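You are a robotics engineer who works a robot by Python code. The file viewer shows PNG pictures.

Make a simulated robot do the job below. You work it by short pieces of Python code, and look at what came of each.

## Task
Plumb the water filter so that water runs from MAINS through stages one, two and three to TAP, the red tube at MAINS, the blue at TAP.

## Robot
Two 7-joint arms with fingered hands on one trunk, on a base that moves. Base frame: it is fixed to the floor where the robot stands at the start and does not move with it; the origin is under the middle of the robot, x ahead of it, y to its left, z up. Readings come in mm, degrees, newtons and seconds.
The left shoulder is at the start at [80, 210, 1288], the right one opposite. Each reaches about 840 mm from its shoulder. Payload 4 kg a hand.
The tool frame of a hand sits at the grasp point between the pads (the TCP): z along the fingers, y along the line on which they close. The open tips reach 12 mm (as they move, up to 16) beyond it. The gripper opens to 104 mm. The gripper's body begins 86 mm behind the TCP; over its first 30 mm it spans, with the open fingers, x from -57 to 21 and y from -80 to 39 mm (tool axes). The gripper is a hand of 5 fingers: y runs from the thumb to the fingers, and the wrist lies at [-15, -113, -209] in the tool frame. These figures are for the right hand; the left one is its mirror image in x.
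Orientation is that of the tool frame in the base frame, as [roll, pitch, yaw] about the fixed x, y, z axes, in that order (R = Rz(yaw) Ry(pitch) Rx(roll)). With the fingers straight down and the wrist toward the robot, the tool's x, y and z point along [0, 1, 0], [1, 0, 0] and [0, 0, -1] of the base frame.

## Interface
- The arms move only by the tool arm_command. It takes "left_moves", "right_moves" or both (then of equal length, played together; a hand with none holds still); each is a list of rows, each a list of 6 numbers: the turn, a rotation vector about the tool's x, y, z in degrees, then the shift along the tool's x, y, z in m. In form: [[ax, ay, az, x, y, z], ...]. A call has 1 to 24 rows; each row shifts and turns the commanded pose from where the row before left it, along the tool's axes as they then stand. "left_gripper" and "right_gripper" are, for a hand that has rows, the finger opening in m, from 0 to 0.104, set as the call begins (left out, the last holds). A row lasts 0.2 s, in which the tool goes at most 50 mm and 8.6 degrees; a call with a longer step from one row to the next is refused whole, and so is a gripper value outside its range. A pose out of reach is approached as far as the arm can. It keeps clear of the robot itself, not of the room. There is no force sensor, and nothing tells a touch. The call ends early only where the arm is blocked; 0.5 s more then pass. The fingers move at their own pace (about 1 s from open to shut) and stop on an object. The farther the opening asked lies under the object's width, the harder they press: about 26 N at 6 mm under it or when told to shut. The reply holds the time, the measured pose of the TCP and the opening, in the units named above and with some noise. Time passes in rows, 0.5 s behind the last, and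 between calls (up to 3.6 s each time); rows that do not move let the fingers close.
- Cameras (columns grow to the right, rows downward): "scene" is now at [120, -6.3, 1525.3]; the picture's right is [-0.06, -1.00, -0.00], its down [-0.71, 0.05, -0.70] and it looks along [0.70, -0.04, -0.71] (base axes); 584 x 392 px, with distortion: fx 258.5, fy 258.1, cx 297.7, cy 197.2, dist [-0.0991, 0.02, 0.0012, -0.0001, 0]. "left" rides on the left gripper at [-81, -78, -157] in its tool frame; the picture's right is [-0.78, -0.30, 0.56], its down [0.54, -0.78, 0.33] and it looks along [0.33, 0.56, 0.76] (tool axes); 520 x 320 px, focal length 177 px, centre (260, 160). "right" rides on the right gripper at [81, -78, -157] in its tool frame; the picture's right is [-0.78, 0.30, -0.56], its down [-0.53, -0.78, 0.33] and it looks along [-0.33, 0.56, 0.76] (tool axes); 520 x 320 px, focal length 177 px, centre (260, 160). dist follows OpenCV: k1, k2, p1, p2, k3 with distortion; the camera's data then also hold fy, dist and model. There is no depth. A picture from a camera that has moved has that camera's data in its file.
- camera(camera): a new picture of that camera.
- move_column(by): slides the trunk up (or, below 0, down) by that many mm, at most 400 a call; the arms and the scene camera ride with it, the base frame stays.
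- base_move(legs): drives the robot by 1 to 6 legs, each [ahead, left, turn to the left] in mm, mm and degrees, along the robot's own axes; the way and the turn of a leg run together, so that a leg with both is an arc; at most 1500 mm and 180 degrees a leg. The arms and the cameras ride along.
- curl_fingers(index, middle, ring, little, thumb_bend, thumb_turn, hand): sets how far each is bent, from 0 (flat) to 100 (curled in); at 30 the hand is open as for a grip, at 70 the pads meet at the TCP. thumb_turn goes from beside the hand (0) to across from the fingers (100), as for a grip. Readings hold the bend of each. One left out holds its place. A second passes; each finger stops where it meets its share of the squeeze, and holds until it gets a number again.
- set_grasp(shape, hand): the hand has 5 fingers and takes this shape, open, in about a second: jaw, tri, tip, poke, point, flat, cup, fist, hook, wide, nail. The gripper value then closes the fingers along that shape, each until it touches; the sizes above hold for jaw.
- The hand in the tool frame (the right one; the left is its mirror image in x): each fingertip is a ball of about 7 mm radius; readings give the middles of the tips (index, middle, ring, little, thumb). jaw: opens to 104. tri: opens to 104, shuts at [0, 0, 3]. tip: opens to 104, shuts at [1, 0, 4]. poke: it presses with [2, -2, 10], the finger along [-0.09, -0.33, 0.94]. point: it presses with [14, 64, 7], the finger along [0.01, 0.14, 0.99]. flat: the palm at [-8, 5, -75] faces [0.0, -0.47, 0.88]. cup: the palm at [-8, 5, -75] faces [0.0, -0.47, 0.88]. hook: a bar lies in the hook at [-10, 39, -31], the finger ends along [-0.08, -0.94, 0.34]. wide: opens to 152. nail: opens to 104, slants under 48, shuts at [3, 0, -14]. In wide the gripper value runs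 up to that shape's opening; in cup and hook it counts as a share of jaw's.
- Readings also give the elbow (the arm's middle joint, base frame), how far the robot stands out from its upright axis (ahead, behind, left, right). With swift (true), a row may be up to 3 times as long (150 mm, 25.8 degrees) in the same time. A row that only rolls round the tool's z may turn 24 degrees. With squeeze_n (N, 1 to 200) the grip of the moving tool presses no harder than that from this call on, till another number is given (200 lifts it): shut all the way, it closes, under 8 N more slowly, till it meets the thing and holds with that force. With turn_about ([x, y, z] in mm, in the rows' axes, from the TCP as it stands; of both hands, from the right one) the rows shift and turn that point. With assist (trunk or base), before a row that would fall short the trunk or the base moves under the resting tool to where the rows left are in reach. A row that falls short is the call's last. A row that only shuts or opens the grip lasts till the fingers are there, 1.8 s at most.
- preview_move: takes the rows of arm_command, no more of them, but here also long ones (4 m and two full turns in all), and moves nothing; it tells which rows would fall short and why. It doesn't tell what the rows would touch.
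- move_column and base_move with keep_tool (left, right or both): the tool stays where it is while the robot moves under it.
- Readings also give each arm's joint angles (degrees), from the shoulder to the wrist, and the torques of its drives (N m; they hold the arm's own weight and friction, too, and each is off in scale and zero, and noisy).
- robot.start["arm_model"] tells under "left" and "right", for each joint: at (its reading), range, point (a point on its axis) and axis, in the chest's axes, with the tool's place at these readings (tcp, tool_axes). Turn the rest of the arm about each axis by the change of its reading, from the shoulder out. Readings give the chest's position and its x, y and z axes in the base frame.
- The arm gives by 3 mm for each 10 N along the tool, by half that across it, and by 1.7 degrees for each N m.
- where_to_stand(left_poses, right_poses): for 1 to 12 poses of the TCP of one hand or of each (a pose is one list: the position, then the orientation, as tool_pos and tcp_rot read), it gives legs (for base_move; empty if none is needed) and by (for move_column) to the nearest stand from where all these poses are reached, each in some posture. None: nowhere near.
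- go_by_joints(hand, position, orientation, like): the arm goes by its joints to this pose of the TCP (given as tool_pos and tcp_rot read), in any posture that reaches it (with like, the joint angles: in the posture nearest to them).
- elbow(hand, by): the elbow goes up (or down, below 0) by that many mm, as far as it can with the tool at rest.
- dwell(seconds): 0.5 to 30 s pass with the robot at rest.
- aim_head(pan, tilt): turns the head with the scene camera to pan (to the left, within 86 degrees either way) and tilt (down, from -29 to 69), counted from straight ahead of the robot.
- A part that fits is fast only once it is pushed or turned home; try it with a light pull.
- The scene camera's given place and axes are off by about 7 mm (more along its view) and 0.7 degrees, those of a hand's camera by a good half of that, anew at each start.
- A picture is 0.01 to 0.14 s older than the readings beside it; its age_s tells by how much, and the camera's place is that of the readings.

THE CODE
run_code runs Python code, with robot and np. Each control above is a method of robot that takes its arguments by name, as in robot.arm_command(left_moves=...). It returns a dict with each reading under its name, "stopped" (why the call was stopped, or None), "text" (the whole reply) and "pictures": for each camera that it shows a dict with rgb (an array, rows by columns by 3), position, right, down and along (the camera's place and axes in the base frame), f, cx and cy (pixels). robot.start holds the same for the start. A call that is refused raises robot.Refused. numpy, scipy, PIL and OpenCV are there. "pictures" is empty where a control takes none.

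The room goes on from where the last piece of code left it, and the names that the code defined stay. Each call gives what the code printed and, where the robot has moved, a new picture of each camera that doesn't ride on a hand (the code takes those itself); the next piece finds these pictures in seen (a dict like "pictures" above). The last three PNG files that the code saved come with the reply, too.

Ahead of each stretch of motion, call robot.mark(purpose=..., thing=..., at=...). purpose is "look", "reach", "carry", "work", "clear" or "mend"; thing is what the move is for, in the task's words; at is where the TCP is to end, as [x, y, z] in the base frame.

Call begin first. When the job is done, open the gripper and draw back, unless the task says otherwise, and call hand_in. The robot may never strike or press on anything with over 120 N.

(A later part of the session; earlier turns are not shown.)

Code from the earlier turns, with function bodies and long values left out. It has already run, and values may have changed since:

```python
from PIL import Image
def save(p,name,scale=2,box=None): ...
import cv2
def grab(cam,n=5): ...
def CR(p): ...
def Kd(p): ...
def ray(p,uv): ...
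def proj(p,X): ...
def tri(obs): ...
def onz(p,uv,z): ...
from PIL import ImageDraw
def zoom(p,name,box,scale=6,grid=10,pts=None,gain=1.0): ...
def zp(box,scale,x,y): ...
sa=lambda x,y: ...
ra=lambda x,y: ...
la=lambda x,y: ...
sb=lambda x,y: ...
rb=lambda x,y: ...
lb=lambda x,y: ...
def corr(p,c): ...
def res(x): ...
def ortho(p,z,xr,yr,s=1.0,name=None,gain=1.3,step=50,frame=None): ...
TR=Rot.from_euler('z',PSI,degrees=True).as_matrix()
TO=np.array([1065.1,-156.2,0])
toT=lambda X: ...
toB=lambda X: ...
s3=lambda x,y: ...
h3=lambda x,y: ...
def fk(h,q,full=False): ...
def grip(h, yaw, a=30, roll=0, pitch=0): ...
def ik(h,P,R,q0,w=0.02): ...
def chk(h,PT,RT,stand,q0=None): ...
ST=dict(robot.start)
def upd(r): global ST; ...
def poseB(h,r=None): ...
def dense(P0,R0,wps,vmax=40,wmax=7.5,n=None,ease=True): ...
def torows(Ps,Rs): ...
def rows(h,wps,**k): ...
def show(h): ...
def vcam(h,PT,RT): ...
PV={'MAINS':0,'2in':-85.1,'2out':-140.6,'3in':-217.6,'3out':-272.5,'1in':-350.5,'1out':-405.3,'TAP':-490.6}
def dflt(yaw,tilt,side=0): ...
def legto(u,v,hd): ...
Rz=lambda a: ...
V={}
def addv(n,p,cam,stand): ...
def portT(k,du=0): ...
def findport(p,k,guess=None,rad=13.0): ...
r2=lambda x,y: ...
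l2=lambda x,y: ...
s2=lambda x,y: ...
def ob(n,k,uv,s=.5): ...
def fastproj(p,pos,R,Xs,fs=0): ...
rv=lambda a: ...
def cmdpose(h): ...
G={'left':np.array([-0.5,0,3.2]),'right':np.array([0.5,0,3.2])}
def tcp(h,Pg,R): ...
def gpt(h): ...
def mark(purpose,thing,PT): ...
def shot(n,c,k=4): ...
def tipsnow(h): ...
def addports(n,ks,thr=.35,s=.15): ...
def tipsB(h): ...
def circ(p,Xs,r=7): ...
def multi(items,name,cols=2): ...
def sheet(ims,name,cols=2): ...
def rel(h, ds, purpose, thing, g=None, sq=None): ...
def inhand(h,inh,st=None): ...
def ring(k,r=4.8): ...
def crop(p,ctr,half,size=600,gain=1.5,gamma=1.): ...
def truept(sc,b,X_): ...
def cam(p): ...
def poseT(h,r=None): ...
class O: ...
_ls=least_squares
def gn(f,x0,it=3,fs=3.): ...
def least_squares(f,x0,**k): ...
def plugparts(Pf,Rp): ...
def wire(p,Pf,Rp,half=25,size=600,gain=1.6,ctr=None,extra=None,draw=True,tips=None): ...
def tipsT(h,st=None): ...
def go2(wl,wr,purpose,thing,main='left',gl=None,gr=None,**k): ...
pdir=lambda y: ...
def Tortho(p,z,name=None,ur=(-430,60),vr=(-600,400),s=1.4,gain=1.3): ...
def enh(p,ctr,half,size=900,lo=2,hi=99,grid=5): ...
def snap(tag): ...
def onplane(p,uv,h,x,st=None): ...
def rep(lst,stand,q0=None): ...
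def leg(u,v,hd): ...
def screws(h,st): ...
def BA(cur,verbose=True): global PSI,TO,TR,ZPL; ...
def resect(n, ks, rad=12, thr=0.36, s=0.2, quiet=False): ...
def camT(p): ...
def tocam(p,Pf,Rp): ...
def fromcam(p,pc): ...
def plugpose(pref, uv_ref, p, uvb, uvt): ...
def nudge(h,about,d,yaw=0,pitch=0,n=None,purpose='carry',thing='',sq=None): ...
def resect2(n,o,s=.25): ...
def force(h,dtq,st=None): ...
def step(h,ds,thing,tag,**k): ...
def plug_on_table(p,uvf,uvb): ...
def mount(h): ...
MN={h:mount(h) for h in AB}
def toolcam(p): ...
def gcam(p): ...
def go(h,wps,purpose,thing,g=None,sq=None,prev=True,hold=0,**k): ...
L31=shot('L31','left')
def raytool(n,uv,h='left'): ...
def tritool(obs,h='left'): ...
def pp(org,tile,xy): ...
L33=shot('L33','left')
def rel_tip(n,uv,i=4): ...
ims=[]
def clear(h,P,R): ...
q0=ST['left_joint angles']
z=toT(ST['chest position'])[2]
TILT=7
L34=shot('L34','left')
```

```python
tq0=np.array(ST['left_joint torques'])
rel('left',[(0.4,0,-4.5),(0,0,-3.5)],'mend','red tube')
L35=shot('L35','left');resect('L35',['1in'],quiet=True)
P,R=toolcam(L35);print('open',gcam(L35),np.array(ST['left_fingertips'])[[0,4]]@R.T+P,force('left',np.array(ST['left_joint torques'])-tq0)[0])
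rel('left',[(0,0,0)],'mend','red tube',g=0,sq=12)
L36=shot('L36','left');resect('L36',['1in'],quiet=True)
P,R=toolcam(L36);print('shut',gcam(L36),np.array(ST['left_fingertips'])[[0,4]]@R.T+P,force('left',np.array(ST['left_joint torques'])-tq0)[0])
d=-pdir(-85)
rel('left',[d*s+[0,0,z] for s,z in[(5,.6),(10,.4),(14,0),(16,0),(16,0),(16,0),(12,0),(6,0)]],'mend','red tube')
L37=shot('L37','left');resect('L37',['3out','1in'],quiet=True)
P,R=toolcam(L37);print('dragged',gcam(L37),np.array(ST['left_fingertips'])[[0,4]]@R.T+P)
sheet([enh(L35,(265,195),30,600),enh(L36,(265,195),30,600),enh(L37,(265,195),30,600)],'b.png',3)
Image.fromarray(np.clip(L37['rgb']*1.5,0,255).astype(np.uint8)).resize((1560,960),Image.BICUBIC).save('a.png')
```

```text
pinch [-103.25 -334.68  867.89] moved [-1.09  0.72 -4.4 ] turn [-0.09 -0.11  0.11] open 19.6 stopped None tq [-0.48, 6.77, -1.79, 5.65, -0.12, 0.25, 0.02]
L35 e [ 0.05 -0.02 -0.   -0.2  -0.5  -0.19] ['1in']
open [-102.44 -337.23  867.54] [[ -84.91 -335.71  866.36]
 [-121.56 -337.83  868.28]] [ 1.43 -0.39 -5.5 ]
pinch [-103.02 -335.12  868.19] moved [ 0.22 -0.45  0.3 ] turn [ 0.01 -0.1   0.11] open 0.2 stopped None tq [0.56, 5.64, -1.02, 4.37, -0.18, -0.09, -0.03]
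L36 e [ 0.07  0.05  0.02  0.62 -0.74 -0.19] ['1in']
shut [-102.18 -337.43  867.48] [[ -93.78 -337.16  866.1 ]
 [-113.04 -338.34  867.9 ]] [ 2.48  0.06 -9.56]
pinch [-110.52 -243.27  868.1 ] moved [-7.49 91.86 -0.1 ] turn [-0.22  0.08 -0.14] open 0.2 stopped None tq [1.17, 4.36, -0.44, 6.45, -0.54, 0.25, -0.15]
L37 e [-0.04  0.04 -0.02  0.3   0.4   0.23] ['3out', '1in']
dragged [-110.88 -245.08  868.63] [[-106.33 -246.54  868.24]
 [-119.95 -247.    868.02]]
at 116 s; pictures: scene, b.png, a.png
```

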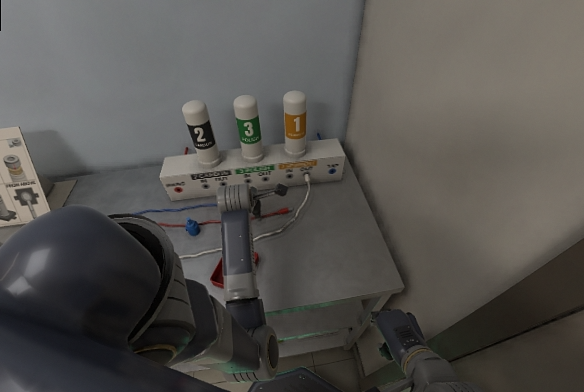

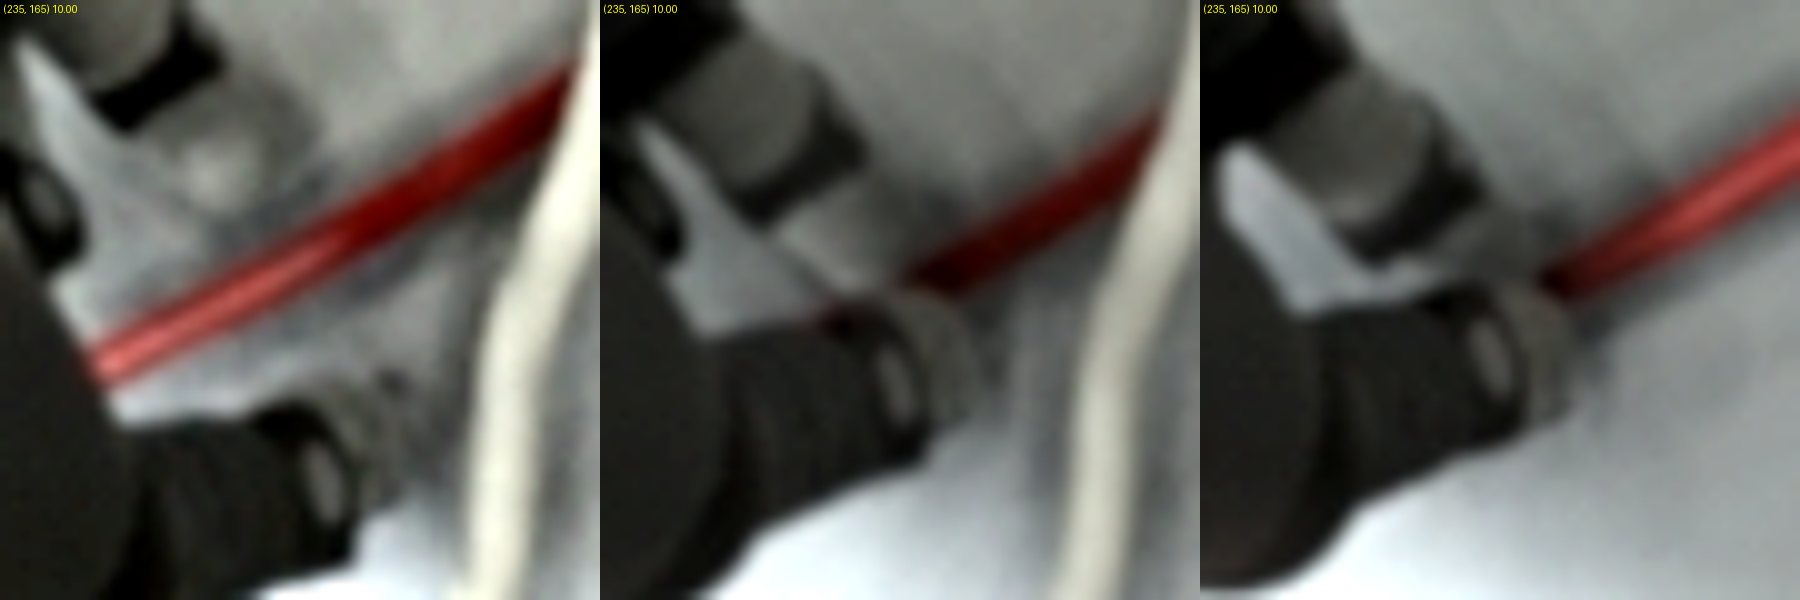

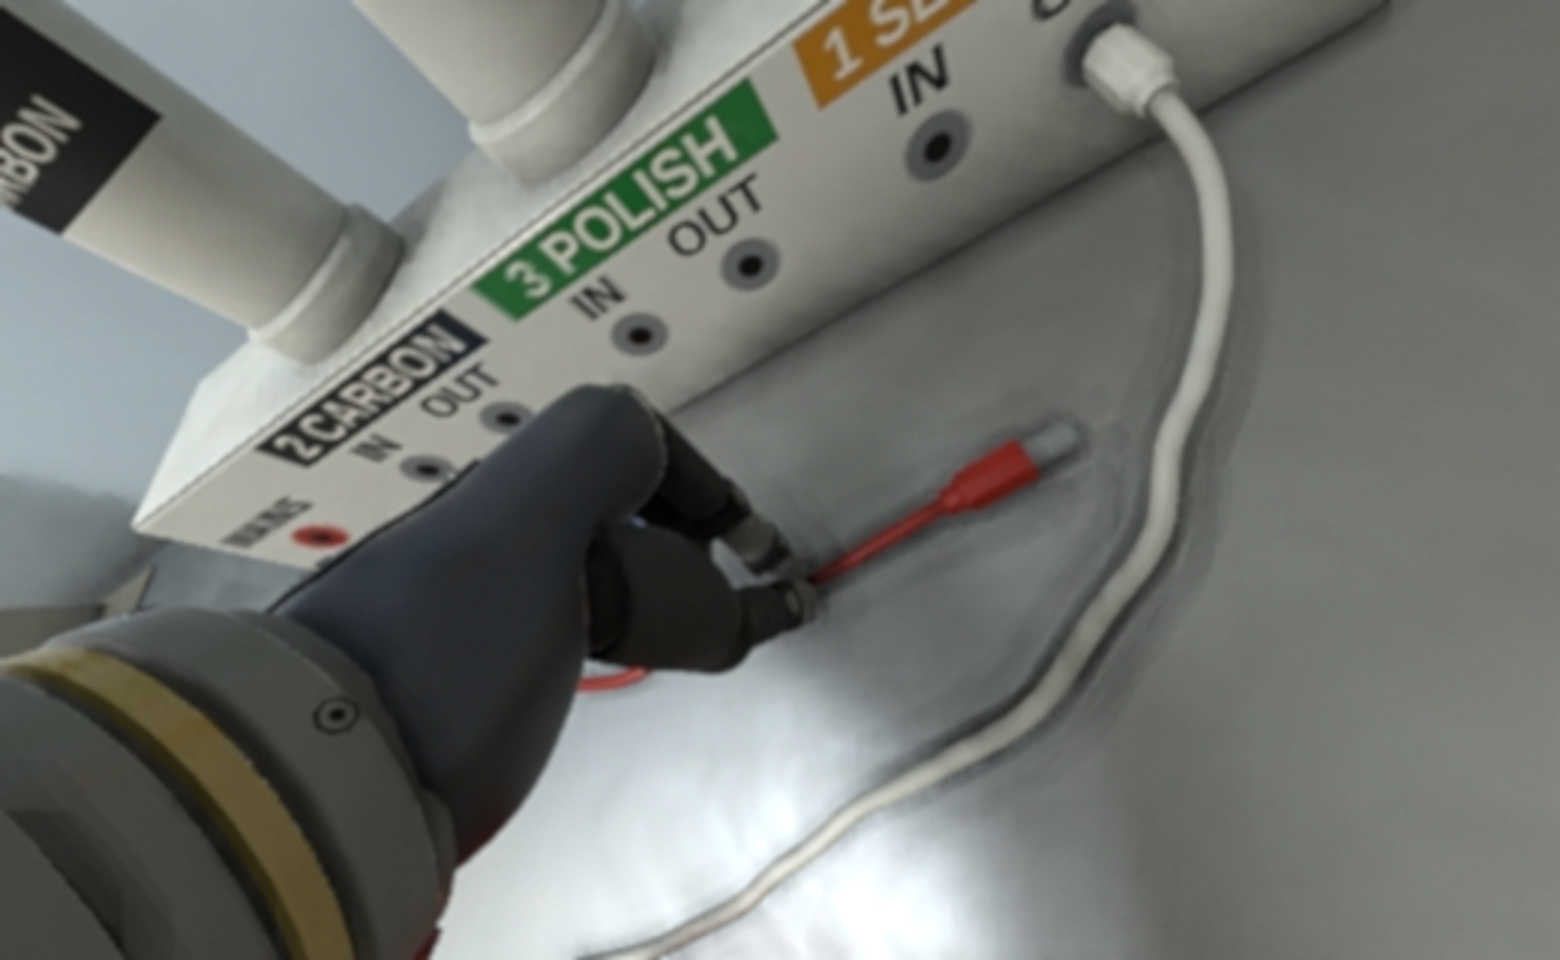

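```python
resect('L37',['2out','3in','3out','1in'])
sheet([enh(L37,(335,155),30,800)],'a.png',1)
def fitplug(p,Pf,yw,col='red',half=24,show=None,z=None):
    # match the body's outline to a colour/brightness mask
    z=ZPL if z is None else z
    c=cam(p);ctr=proj(c,toB(np.r_[Pf[:2],z]-12*pdir(yw)));x0,y0=int(ctr[0]-half),int(ctr[1]-half)
    a=p['rgb'][max(y0,0):y0+2*half,max(x0,0):x0+2*half].astype(float);x0=max(x0,0);y0=max(y0,0)
    s=a.sum(2)+30
    m={'red':(a[...,0]-a[...,1])/s,'blue':(a[...,2]-a[...,0])/s,'white':a.mean(2)}[col]
    def rend(x):
        Pq=np.r_[x[:2],z];parts=plugparts(Pq,Rz(x[2]));im=np.zeros((m.shape[0]*8,m.shape[1]*8),np.uint8)
        for q in(parts[0],parts[2] if np.linalg.norm(toT(np.mean(parts[2],0))-Pq+25*pdir(x[2]))<6 else parts[1]):
            H=cv2.convexHull(((proj(c,q)+.5-[x0,y0])*8*16).astype(np.int32));cv2.fillConvexPoly(im,H,255,cv2.LINE_AA,4)
        return cv2.GaussianBlur(im.astype(np.float32)/255,(0,0),6).reshape(m.shape[0],8,m.shape[1],8).mean((1,3))
    def f(x):
        r=rend(x);w=cv2.dilate((rend(xs)>.3).astype(np.uint8),np.ones((5,5),np.uint8))>0
        A=np.c_[r[w],np.ones(w.sum())];co=np.linalg.lstsq(A,m[w],rcond=None)[0];return (A@co-m[w])/m[w].std()
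    xs=np.r_[Pf[:2],yw]
    from scipy.optimize import minimize
    for it in range(2):
        o=minimize(lambda x:np.mean(f(x)**2),xs,method='Nelder-Mead',options=dict(initial_simplex=xs+np.r_[np.zeros((1,3)),np.diag([1.5,1.5,4])],xatol=.05,fatol=1e-4));xs=o.x
    print('fit',xs,round(o.fun,3));return np.r_[xs[:2],z],xs[2]
Pf,yw=plug_on_table(L37,(342.5,153),(316,166));print(Pf,yw)
Pf,yw=fitplug(L37,Pf,yw)
sheet([wire(L37,Pf,Rz(yw),half=35,size=800,gain=2.2),wire(L37,Pf,Rz(yw),half=35,size=800,gain=2.2,draw=False)],'a.png')
```

```text
L37 2out [169.02 139.32] [-0.6  -0.33] 0.46
  L37 3in [212.93 111.36] [-0.51 -0.6 ] 0.2
  L37 3out [249.76  88.08] [-0.43 -0.66] 0.2
  L37 1in [312.2  48.8] [-0.24 -0.61] 0.18
L37 e [-0.05  0.05 -0.04  0.31  0.39  0.29] ['3in', '3out', '1in']
[-106.77 -336.89  867.82] -86.784754539035
fit [-105.62 -335.56  -82.35] 0.131
at 116 s; pictures: a.png
```

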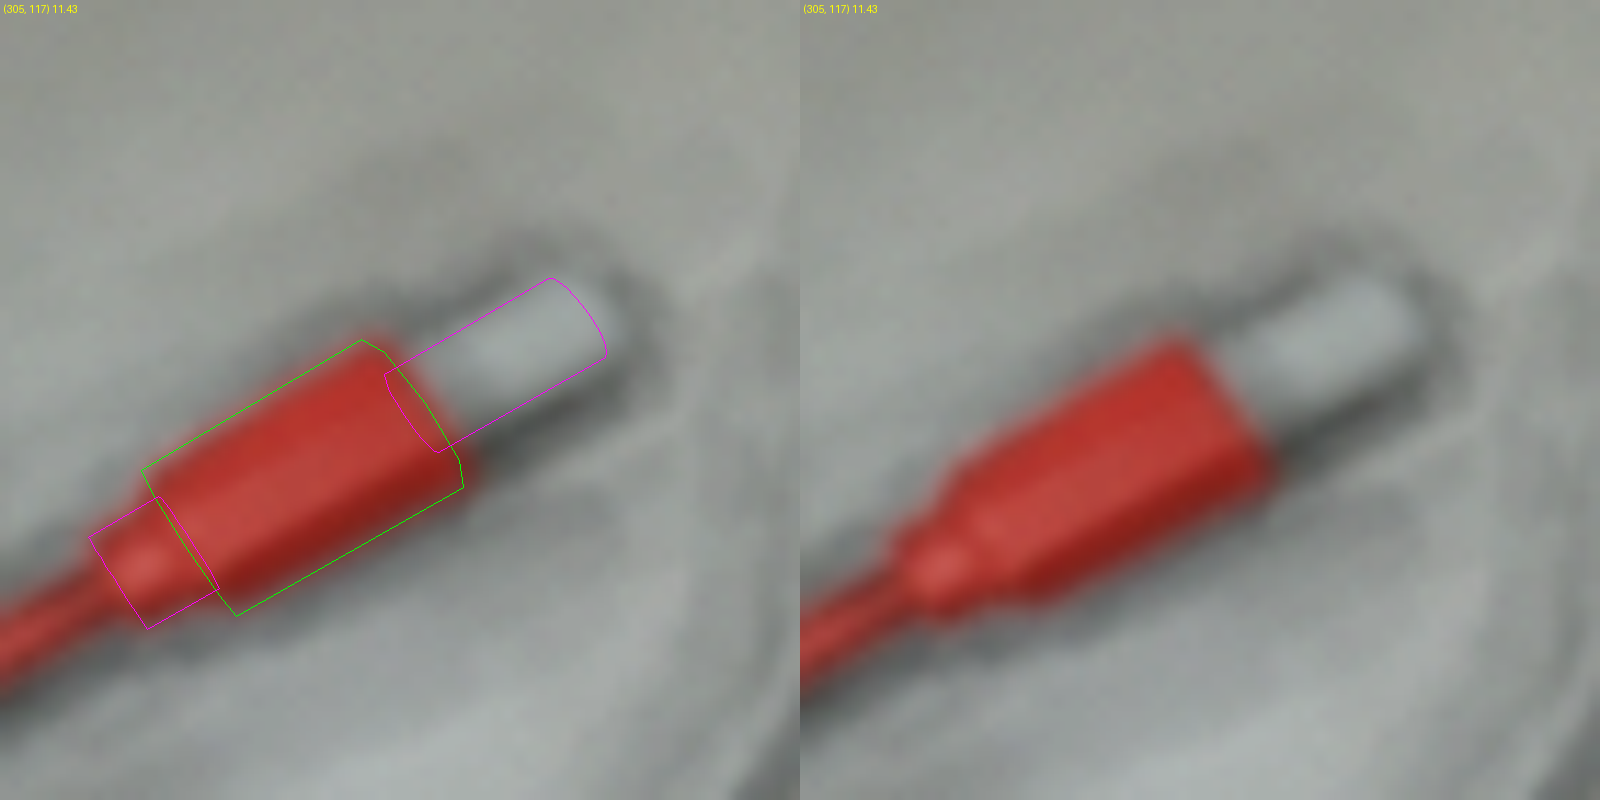

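```python
Pf=np.array([-105.5,-336.4,ZPL]);yw=-83.5
Pg=Pf-13.5*pdir(yw)
go('left',[((-110.5,-252,874),grip('left',-85,TILT,0),5),(np.r_[Pg[:2],873.5],grip('left',yw,TILT,0),16)],'mend','red tube plug',g=28,hold=1)
L38=shot('L38','left');resect('L38',['3out','1in'],thr=.4)
tq0=np.array(ST['left_joint torques'])
Pf,yw=fitplug(L38,Pf,yw)
print(gcam(L38),ST['left_fingertips'])
sheet([wire(L38,Pf,Rz(yw),half=35,size=800,gain=2.2,tips='left'),wire(L38,Pf,Rz(yw),half=35,size=800,gain=2.2,draw=False)],'a.png')
```

```text
9 rows; pinch [-106.54 -320.63  870.89] err [ 0.5   2.34 -2.61] rot err [ 0.36  0.12 -0.23] open 29.6 q [-38.9, 23.6, 63.6, 98.7, -26.9, -71.0, 18.2] elb [-506. -256.  973.]
  L38 3out [203.4  122.47] [-1.2   0.08] 0.31
  L38 1in [254.08  91.02] [-0.97 -0.07] 0.18
L38 e [ 0.    0.09  0.02  0.83 -0.12  0.5 ] ['3out', '1in']
fit [-106.77 -333.03  -84.78] 0.104
[-106.64 -322.54  871.88] [[-0.1, 20.9, 4.5], [9.0, -3.9, -46.8], [25.1, -6.4, -56.0], [36.6, -8.6, -62.2], [0.3, -22.3, 3.5]]
at 119 s; pictures: scene, a.png
```

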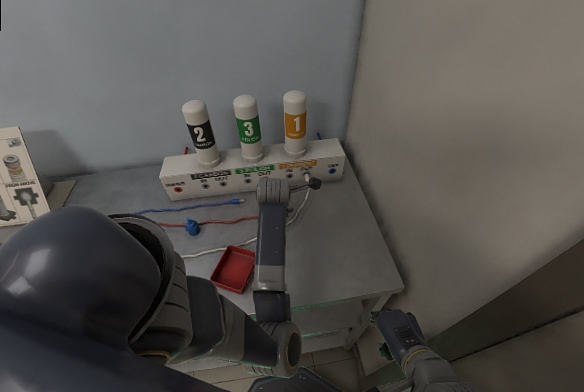

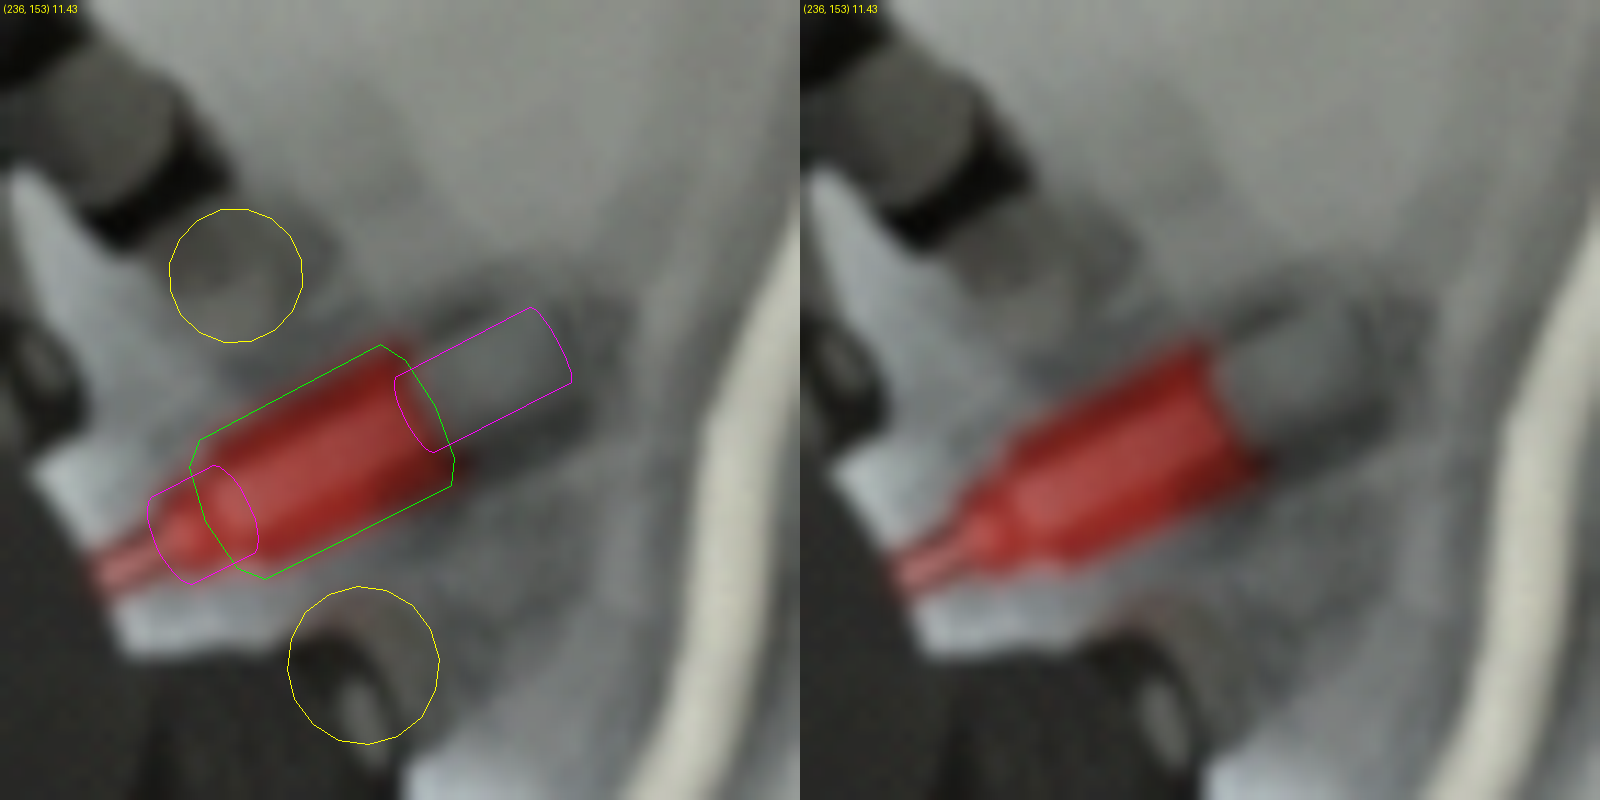

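```python
rel('left',[(-.5,1.2,-4),(0,0,-3)],'mend','red tube plug')
rel('left',[(0,0,0)],'mend','red tube plug',g=0,sq=15)
L39=shot('L39','left');resect('L39',['3out','1in'],thr=.4,quiet=True)
P,R=toolcam(L39);print('shut',gcam(L39),np.array(ST['left_fingertips'])[[0,4]]@R.T+P,ST['left_fingertips'],force('left',np.array(ST['left_joint torques'])-tq0)[0])
Pf=np.array([-106.6,-335.2,ZPL])
sheet([wire(L39,Pf,Rz(yw),half=25,size=800,gain=2.5,tips='left'),enh(L39,proj(cam(L39),toB(Pf)),25,800)],'a.png')
```

```text
pinch [-107.76 -320.09  868.29] moved [-1.23  0.53 -2.6 ] turn [ 0.01 -0.1   0.01] open 29.7 stopped None tq [-0.16, 4.93, -0.97, 3.93, -0.27, 0.18, -0.03]
pinch [-109.11 -319.64  867.09] moved [-1.34  0.45 -1.2 ] turn [-0.02  0.2   0.08] open 19.6 stopped None tq [1.57, 5.94, -0.49, 4.38, -0.57, 0.34, -0.13]
L39 e [-0.01  0.07 -0.01  0.76  0.06 -0.16] ['3out', '1in']
shut [-109.23 -321.45  867.7 ] [[ -92.87 -321.15  867.2 ]
 [-128.98 -323.84  868.22]] [[-1.4, 16.3, 4.1], [9.0, -3.9, -46.8], [25.1, -6.4, -56.0], [36.6, -8.6, -62.2], [-0.3, -19.9, 3.1]] [  4.79   0.73 -10.29]
at 121 s; pictures: scene, a.png
```

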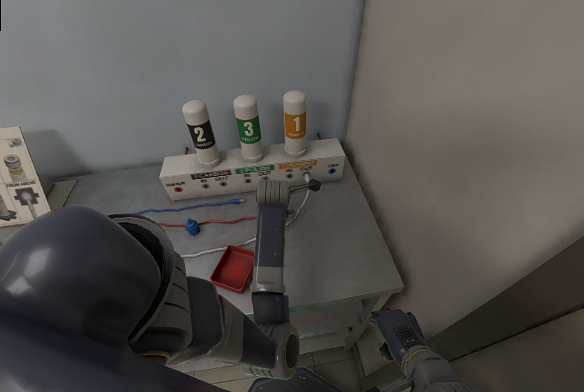

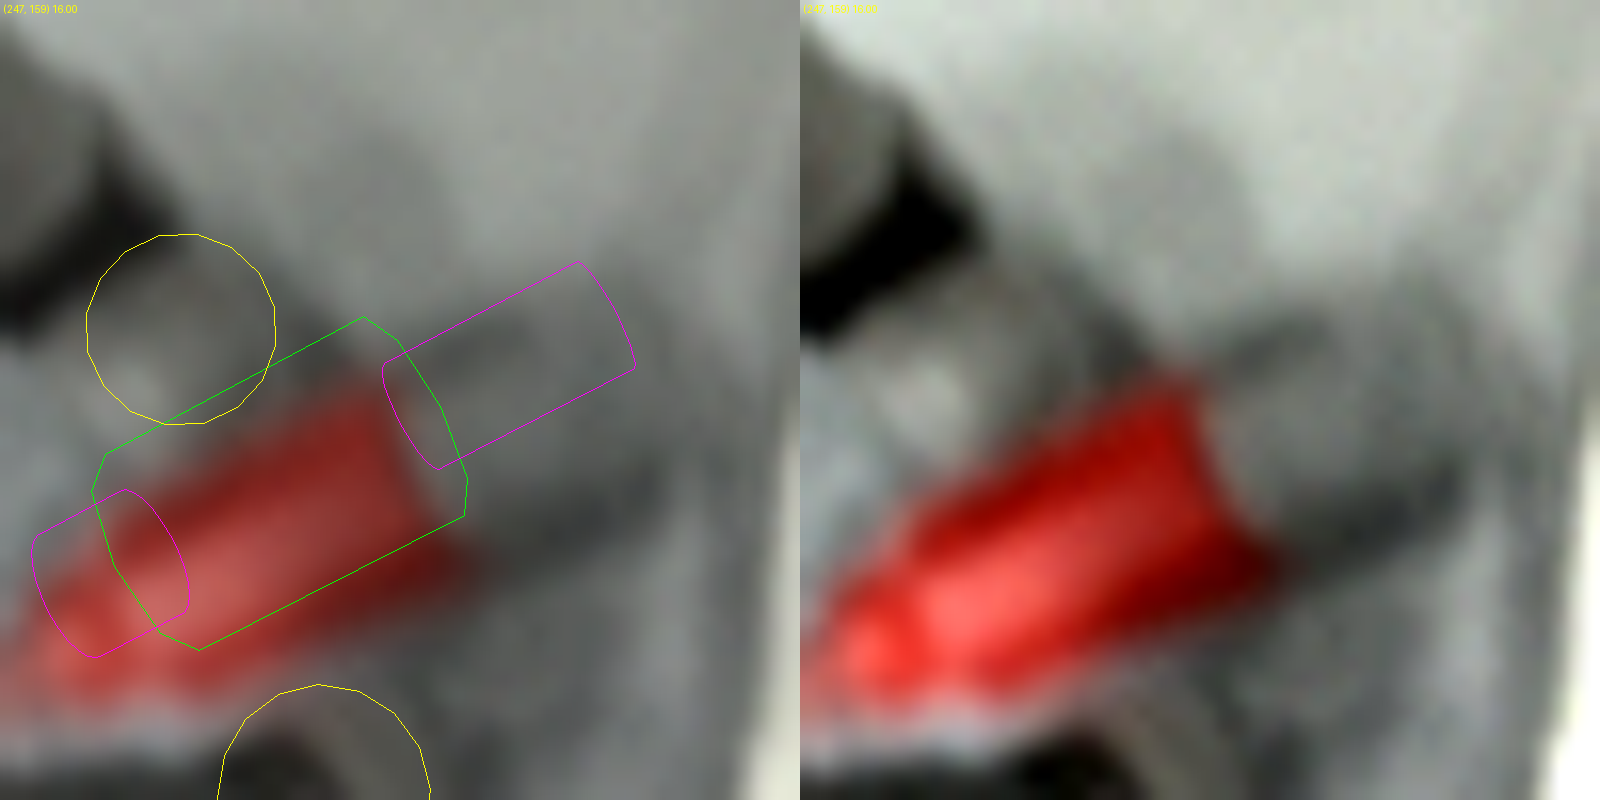

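```python
p=grab('left',1)
rel('left',[(0,0,1.2),(0,0,0),(0,0,0)],'mend','red tube plug')
L40=shot('L40','left');resect('L40',['3out','1in'],thr=.4,quiet=True)
P,R=toolcam(L40);print('shut',gcam(L40),np.array(ST['left_fingertips'])[[0,4]]@R.T+P,ST['left_fingertips'],force('left',np.array(ST['left_joint torques'])-tq0)[0])
sheet([enh(p,(270,190),25,800),enh(L40,(270,190),25,800)],'a.png')
```

```text
pinch [-107.92 -319.86  867.29] moved [ 1.18 -0.22  0.2 ] turn [ 0.03 -0.3  -0.17] open 9.1 stopped None tq [-0.54, 6.25, -1.93, 5.81, -0.17, 0.21, 0.03]
L40 e [-0.02  0.03 -0.01  0.12  0.1   0.36] ['3out', '1in']
shut [-108.5  -321.51  867.55] [[ -98.77 -321.22  866.93]
 [-121.76 -322.61  868.12]] [[-0.7, 9.7, 4.2], [8.8, -2.9, -54.6], [24.6, -7.2, -62.8], [35.8, -6.8, -68.7], [0.3, -13.3, 2.9]] [ 0.73 -0.46 -5.36]
at 122 s; pictures: scene, a.png
```

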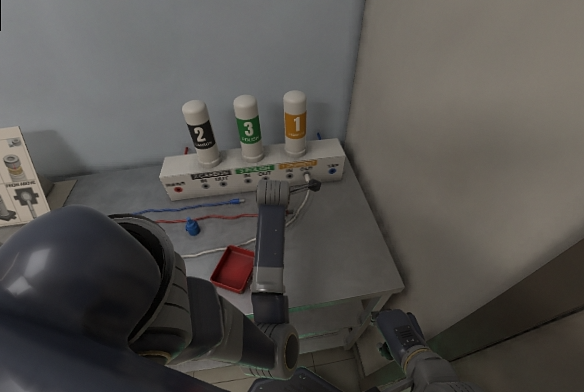

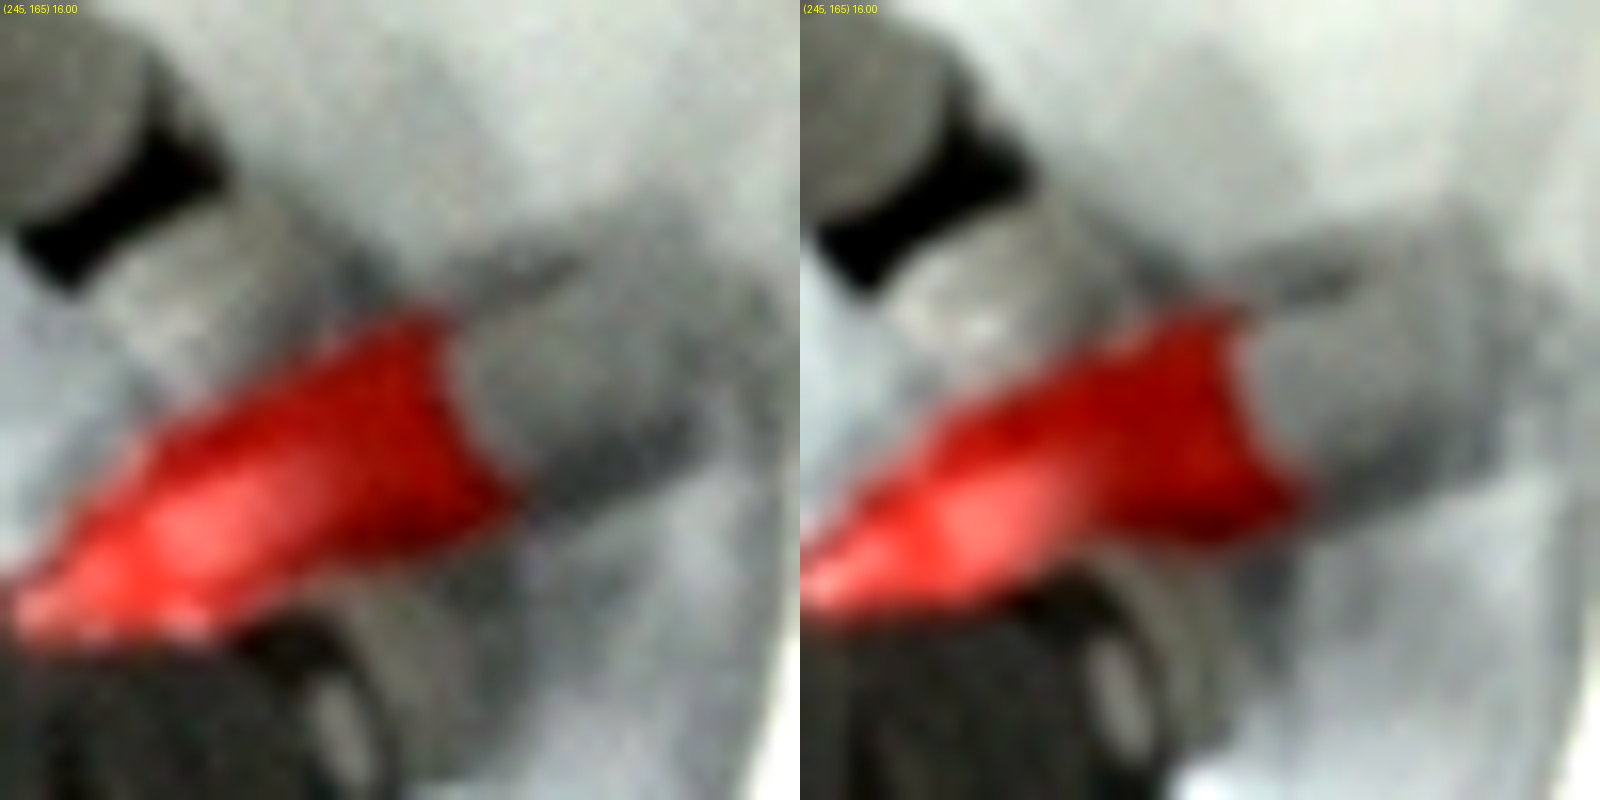

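```python
P0=gpt('left')
go('left',[(P0+[0,0,14],grip('left',yw,TILT,0),7),((-82,-336,900),grip('left',-42,TILT,0),14),((-44,PV['1in']+2,911),grip('left',0,TILT+1,-1.5),12)],'carry','red tube plug',wmax=7.5)
L41=shot('L41','left',2);resect('L41',['2out','3in','3out','1in'],thr=.45)
print(gcam(L41),ST['left_opening'],ST['left_fingertips'],ST['t'])
Image.fromarray(L41['rgb']).resize((1560,960),Image.BICUBIC).save('b.png')
sheet([enh(L40,(275,188),25,800),enh(L41,(275,188),25,800)],'a.png')
```

```text
16 rows; pinch [ -43.66 -354.18  909.1 ] err [ 0.35  1.69 -1.9 ] rot err [-0.09  0.24  0.4 ] open 9.1 q [-15.9, 63.4, 55.0, 40.9, -85.3, -98.2, 113.3] elb [-374. -367. 1107.]
  L41 2out [245.26  71.13] [-2.43 -2.59] 0.78
  L41 3in [259.88 100.69] [-0.92  0.35] 0.8
  L41 3out [275.45 128.54] [2.23 2.98] 0.68
  L41 1in [304.42 187.98] [ 6.45 12.17] 0.56
L41 e [0. 0. 0. 0. 0. 0.] []
[ -43.09 -354.41  909.02] 9.1 [[-0.7, 9.7, 4.2], [8.4, -1.8, -58.6], [24.8, -4.3, -66.4], [36.8, -4.5, -71.6], [-0.2, -15.7, 2.7]] 125.9
at 126 s; pictures: scene, b.png, a.png
```

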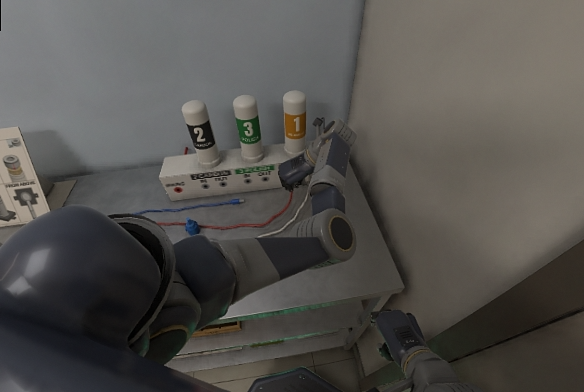

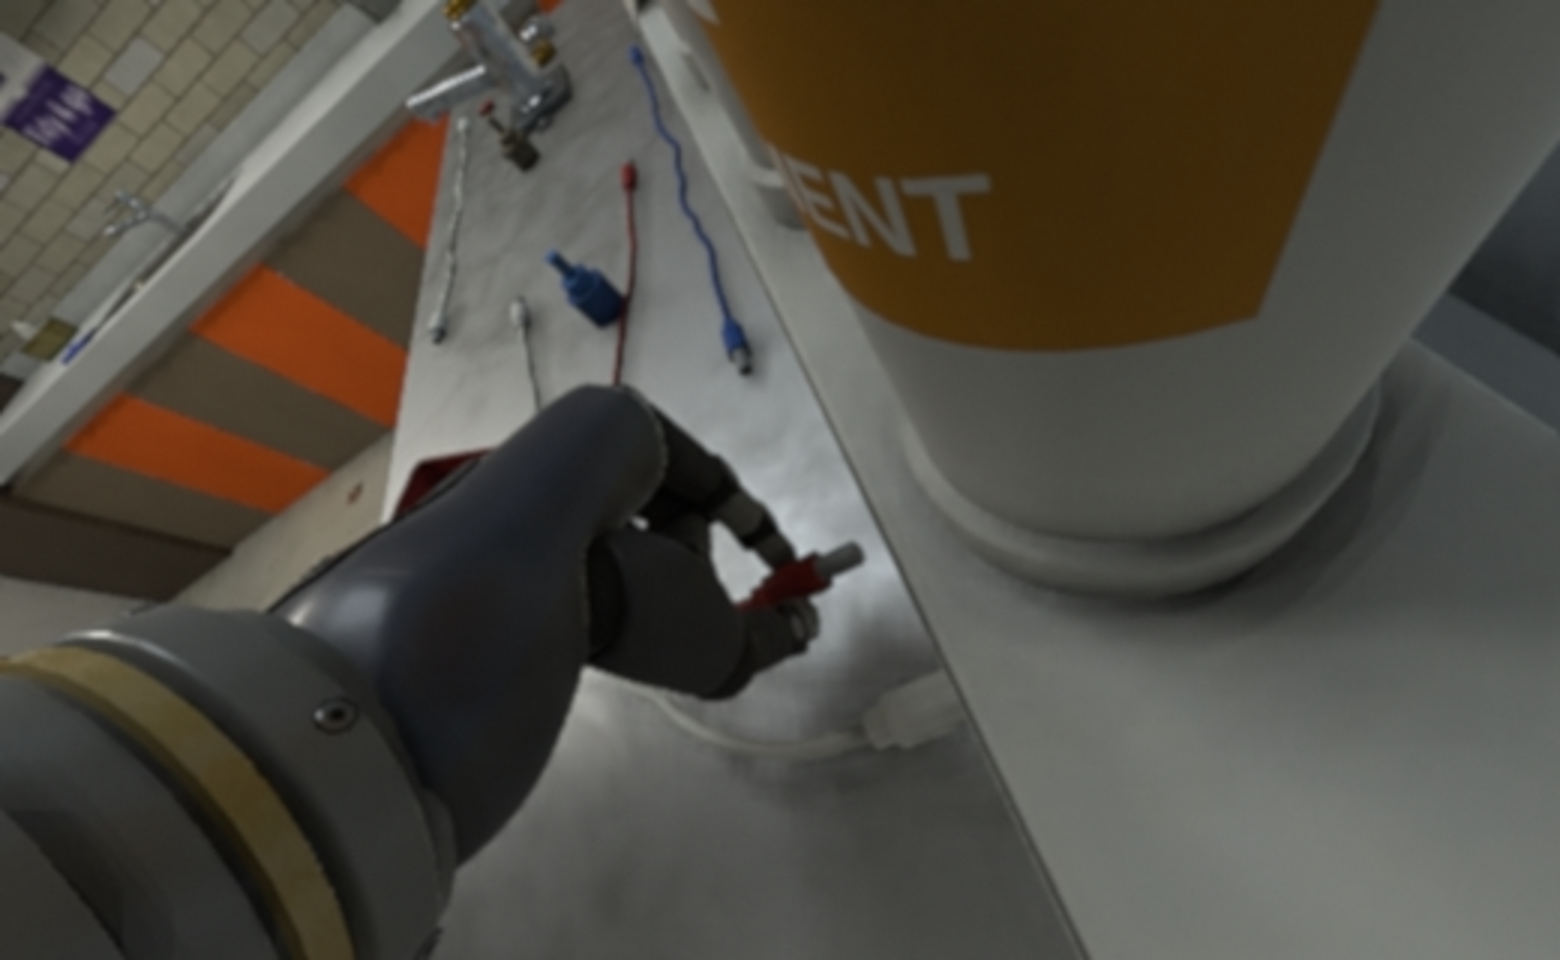

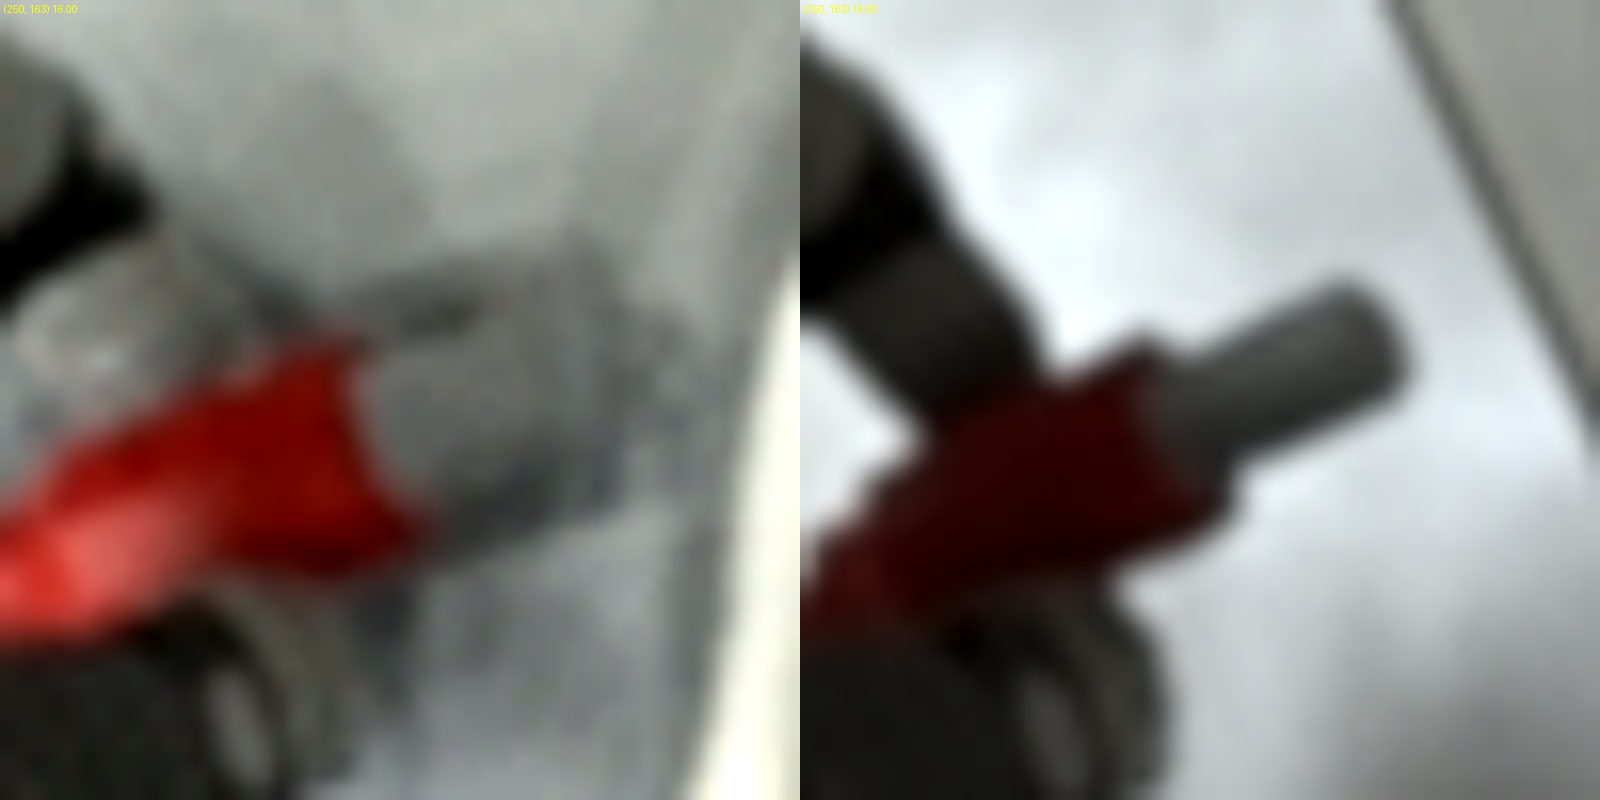

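```python
L42=shot('L42','left',4)
def align(p,ref,patches,wr=.12,wt=1.2,show=None):
    # refine p's pose by matching small planar patches (centre, two half-axes; table frame) against a located picture
    from scipy.ndimage import map_coordinates,gaussian_filter
    def grid(c,a,b):
        s=np.linspace(-1,1,21);return (np.array(c)+s[:,None,None]*np.array(a)+s[None,:,None]*np.array(b)).reshape(-1,3)
    def samp(q,g,X):
        uv=proj(cam(q),np.array([toB(x) for x in X]) if False else X@TR.T+TO);I=map_coordinates(g,[uv[:,1],uv[:,0]],order=1,mode='nearest');return (I-I.mean())/(I.std()+1e-6)
    gp=gaussian_filter(p['rgb'].astype(float).mean(2),.6);obs=[];ims=[]
    p.pop('fit',None);p['e']=np.zeros(6)
    for pa in patches:
        r=pa[3] if len(pa)>3 else ref
        gr=gaussian_filter(r['rgb'].astype(float).mean(2),.6);X=grid(*pa[:3]);T=samp(r,gr,X);uv=proj(cam(p),X@TR.T+TO)
        def f(d):
            I=map_coordinates(gp,[uv[:,1]+d[1],uv[:,0]+d[0]],order=3,mode='nearest');return (I-I.mean())/(I.std()+1e-6)-T
        d0=min([(x,y) for x in range(-3,4) for y in range(-3,4)],key=lambda d:np.mean(f(d)**2))
        o=least_squares(f,np.array(d0,float)+.01,diff_step=None,x_scale=1);c0=proj(cam(p),toB(pa[0]))
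        print(' patch',np.round(pa[0]),'at',c0,'shift',o.x,'res %.2f'%np.sqrt(np.mean(o.fun**2)))
        obs.append((np.array(pa[0],float),c0+o.x,.2+np.sqrt(np.mean(o.fun**2))*.4))
        ims+=[Image.fromarray(np.clip(128+50*q.reshape(21,21)[::-1,::-1],0,255).astype(np.uint8)).resize((200,200),Image.BICUBIC).convert('RGB') for q in(T,f(o.x)+T)]
    def g(e):
        p['e']=e;c=cam(p);return np.r_[np.ravel([(proj(c,toB(X))-uv)/s for X,uv,s in obs]),e/np.array([wr]*3+[wt]*3)]
    o=_ls(g,np.zeros(6));p['e']=o.x;p['fit']=cam(p);print('e',o.x,'res',np.round(o.fun[:-6],1))
    if show: sheet(ims,show,4)
print(np.abs(toB((1,2,3))-(TR@np.array([1,2,3])+TO)).max())
L42['e']=np.zeros(6)
PA=[((-29,-414,912),(12,0,0),(0,13,0),L31),((-43,-194,868),(13,0,0),(0,22,0),L31),((-341,98,868),(22,0,0),(0,30,0),L31),((-129,-51,880),(25,0,0),(0,0,22),L31)]
align(L42,L31,PA,show='c.png')
print(gcam(L42),camT(L42)[0])
uvref=(250+398/16-.5,163+435/16-.5)
b,t,X0=plugpose(L40,uvref,L42,(250+393/16-.5,163+425/16-.5),(250+572/16-.5,163+335/16-.5));print(b,t,X0,np.degrees(np.arctan2(*(t-b)[1::-1])),np.linalg.norm(t-b))
sheet([enh(L41,(275,188),25,800),enh(L42,(275,188),25,800),wire(L42,b,Rz(0),half=25,size=800,gain=2.2),wire(L42,np.array([-6,-414,909.2]),Rz(0),half=25,size=800,gain=2.2)],'a.png')
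```

```text
0.0
 patch [ -29 -414  912] at [293.85 241.2 ] shift [ 9.92 -2.3 ] res 0.64
 patch [ -43 -194  868] at [246.28 119.65] shift [ 0.71 -0.5 ] res 0.22
 patch [-341   98  868] at [145.2  110.82] shift [-0.26  0.16] res 0.14
 patch [-129  -51  880] at [198.15  96.91] shift [0.24 0.2 ] res 0.12
e [ 0.11  0.34  0.55 -6.23  1.87  1.81] res [-6.   2.1  4.2 -1.2 -0.2  1.3  1.7 -1.9]
[ -49.24 -353.24  909.01] [  10.69 -437.56 1080.24]
[ -35.41 -357.98  909.45] [ -21.68 -358.41  909.7 ] [ -35.34 -358.79  909.44] -1.8107534203165978 13.732614281965946
at 130 s; pictures: c.png, a.png
```

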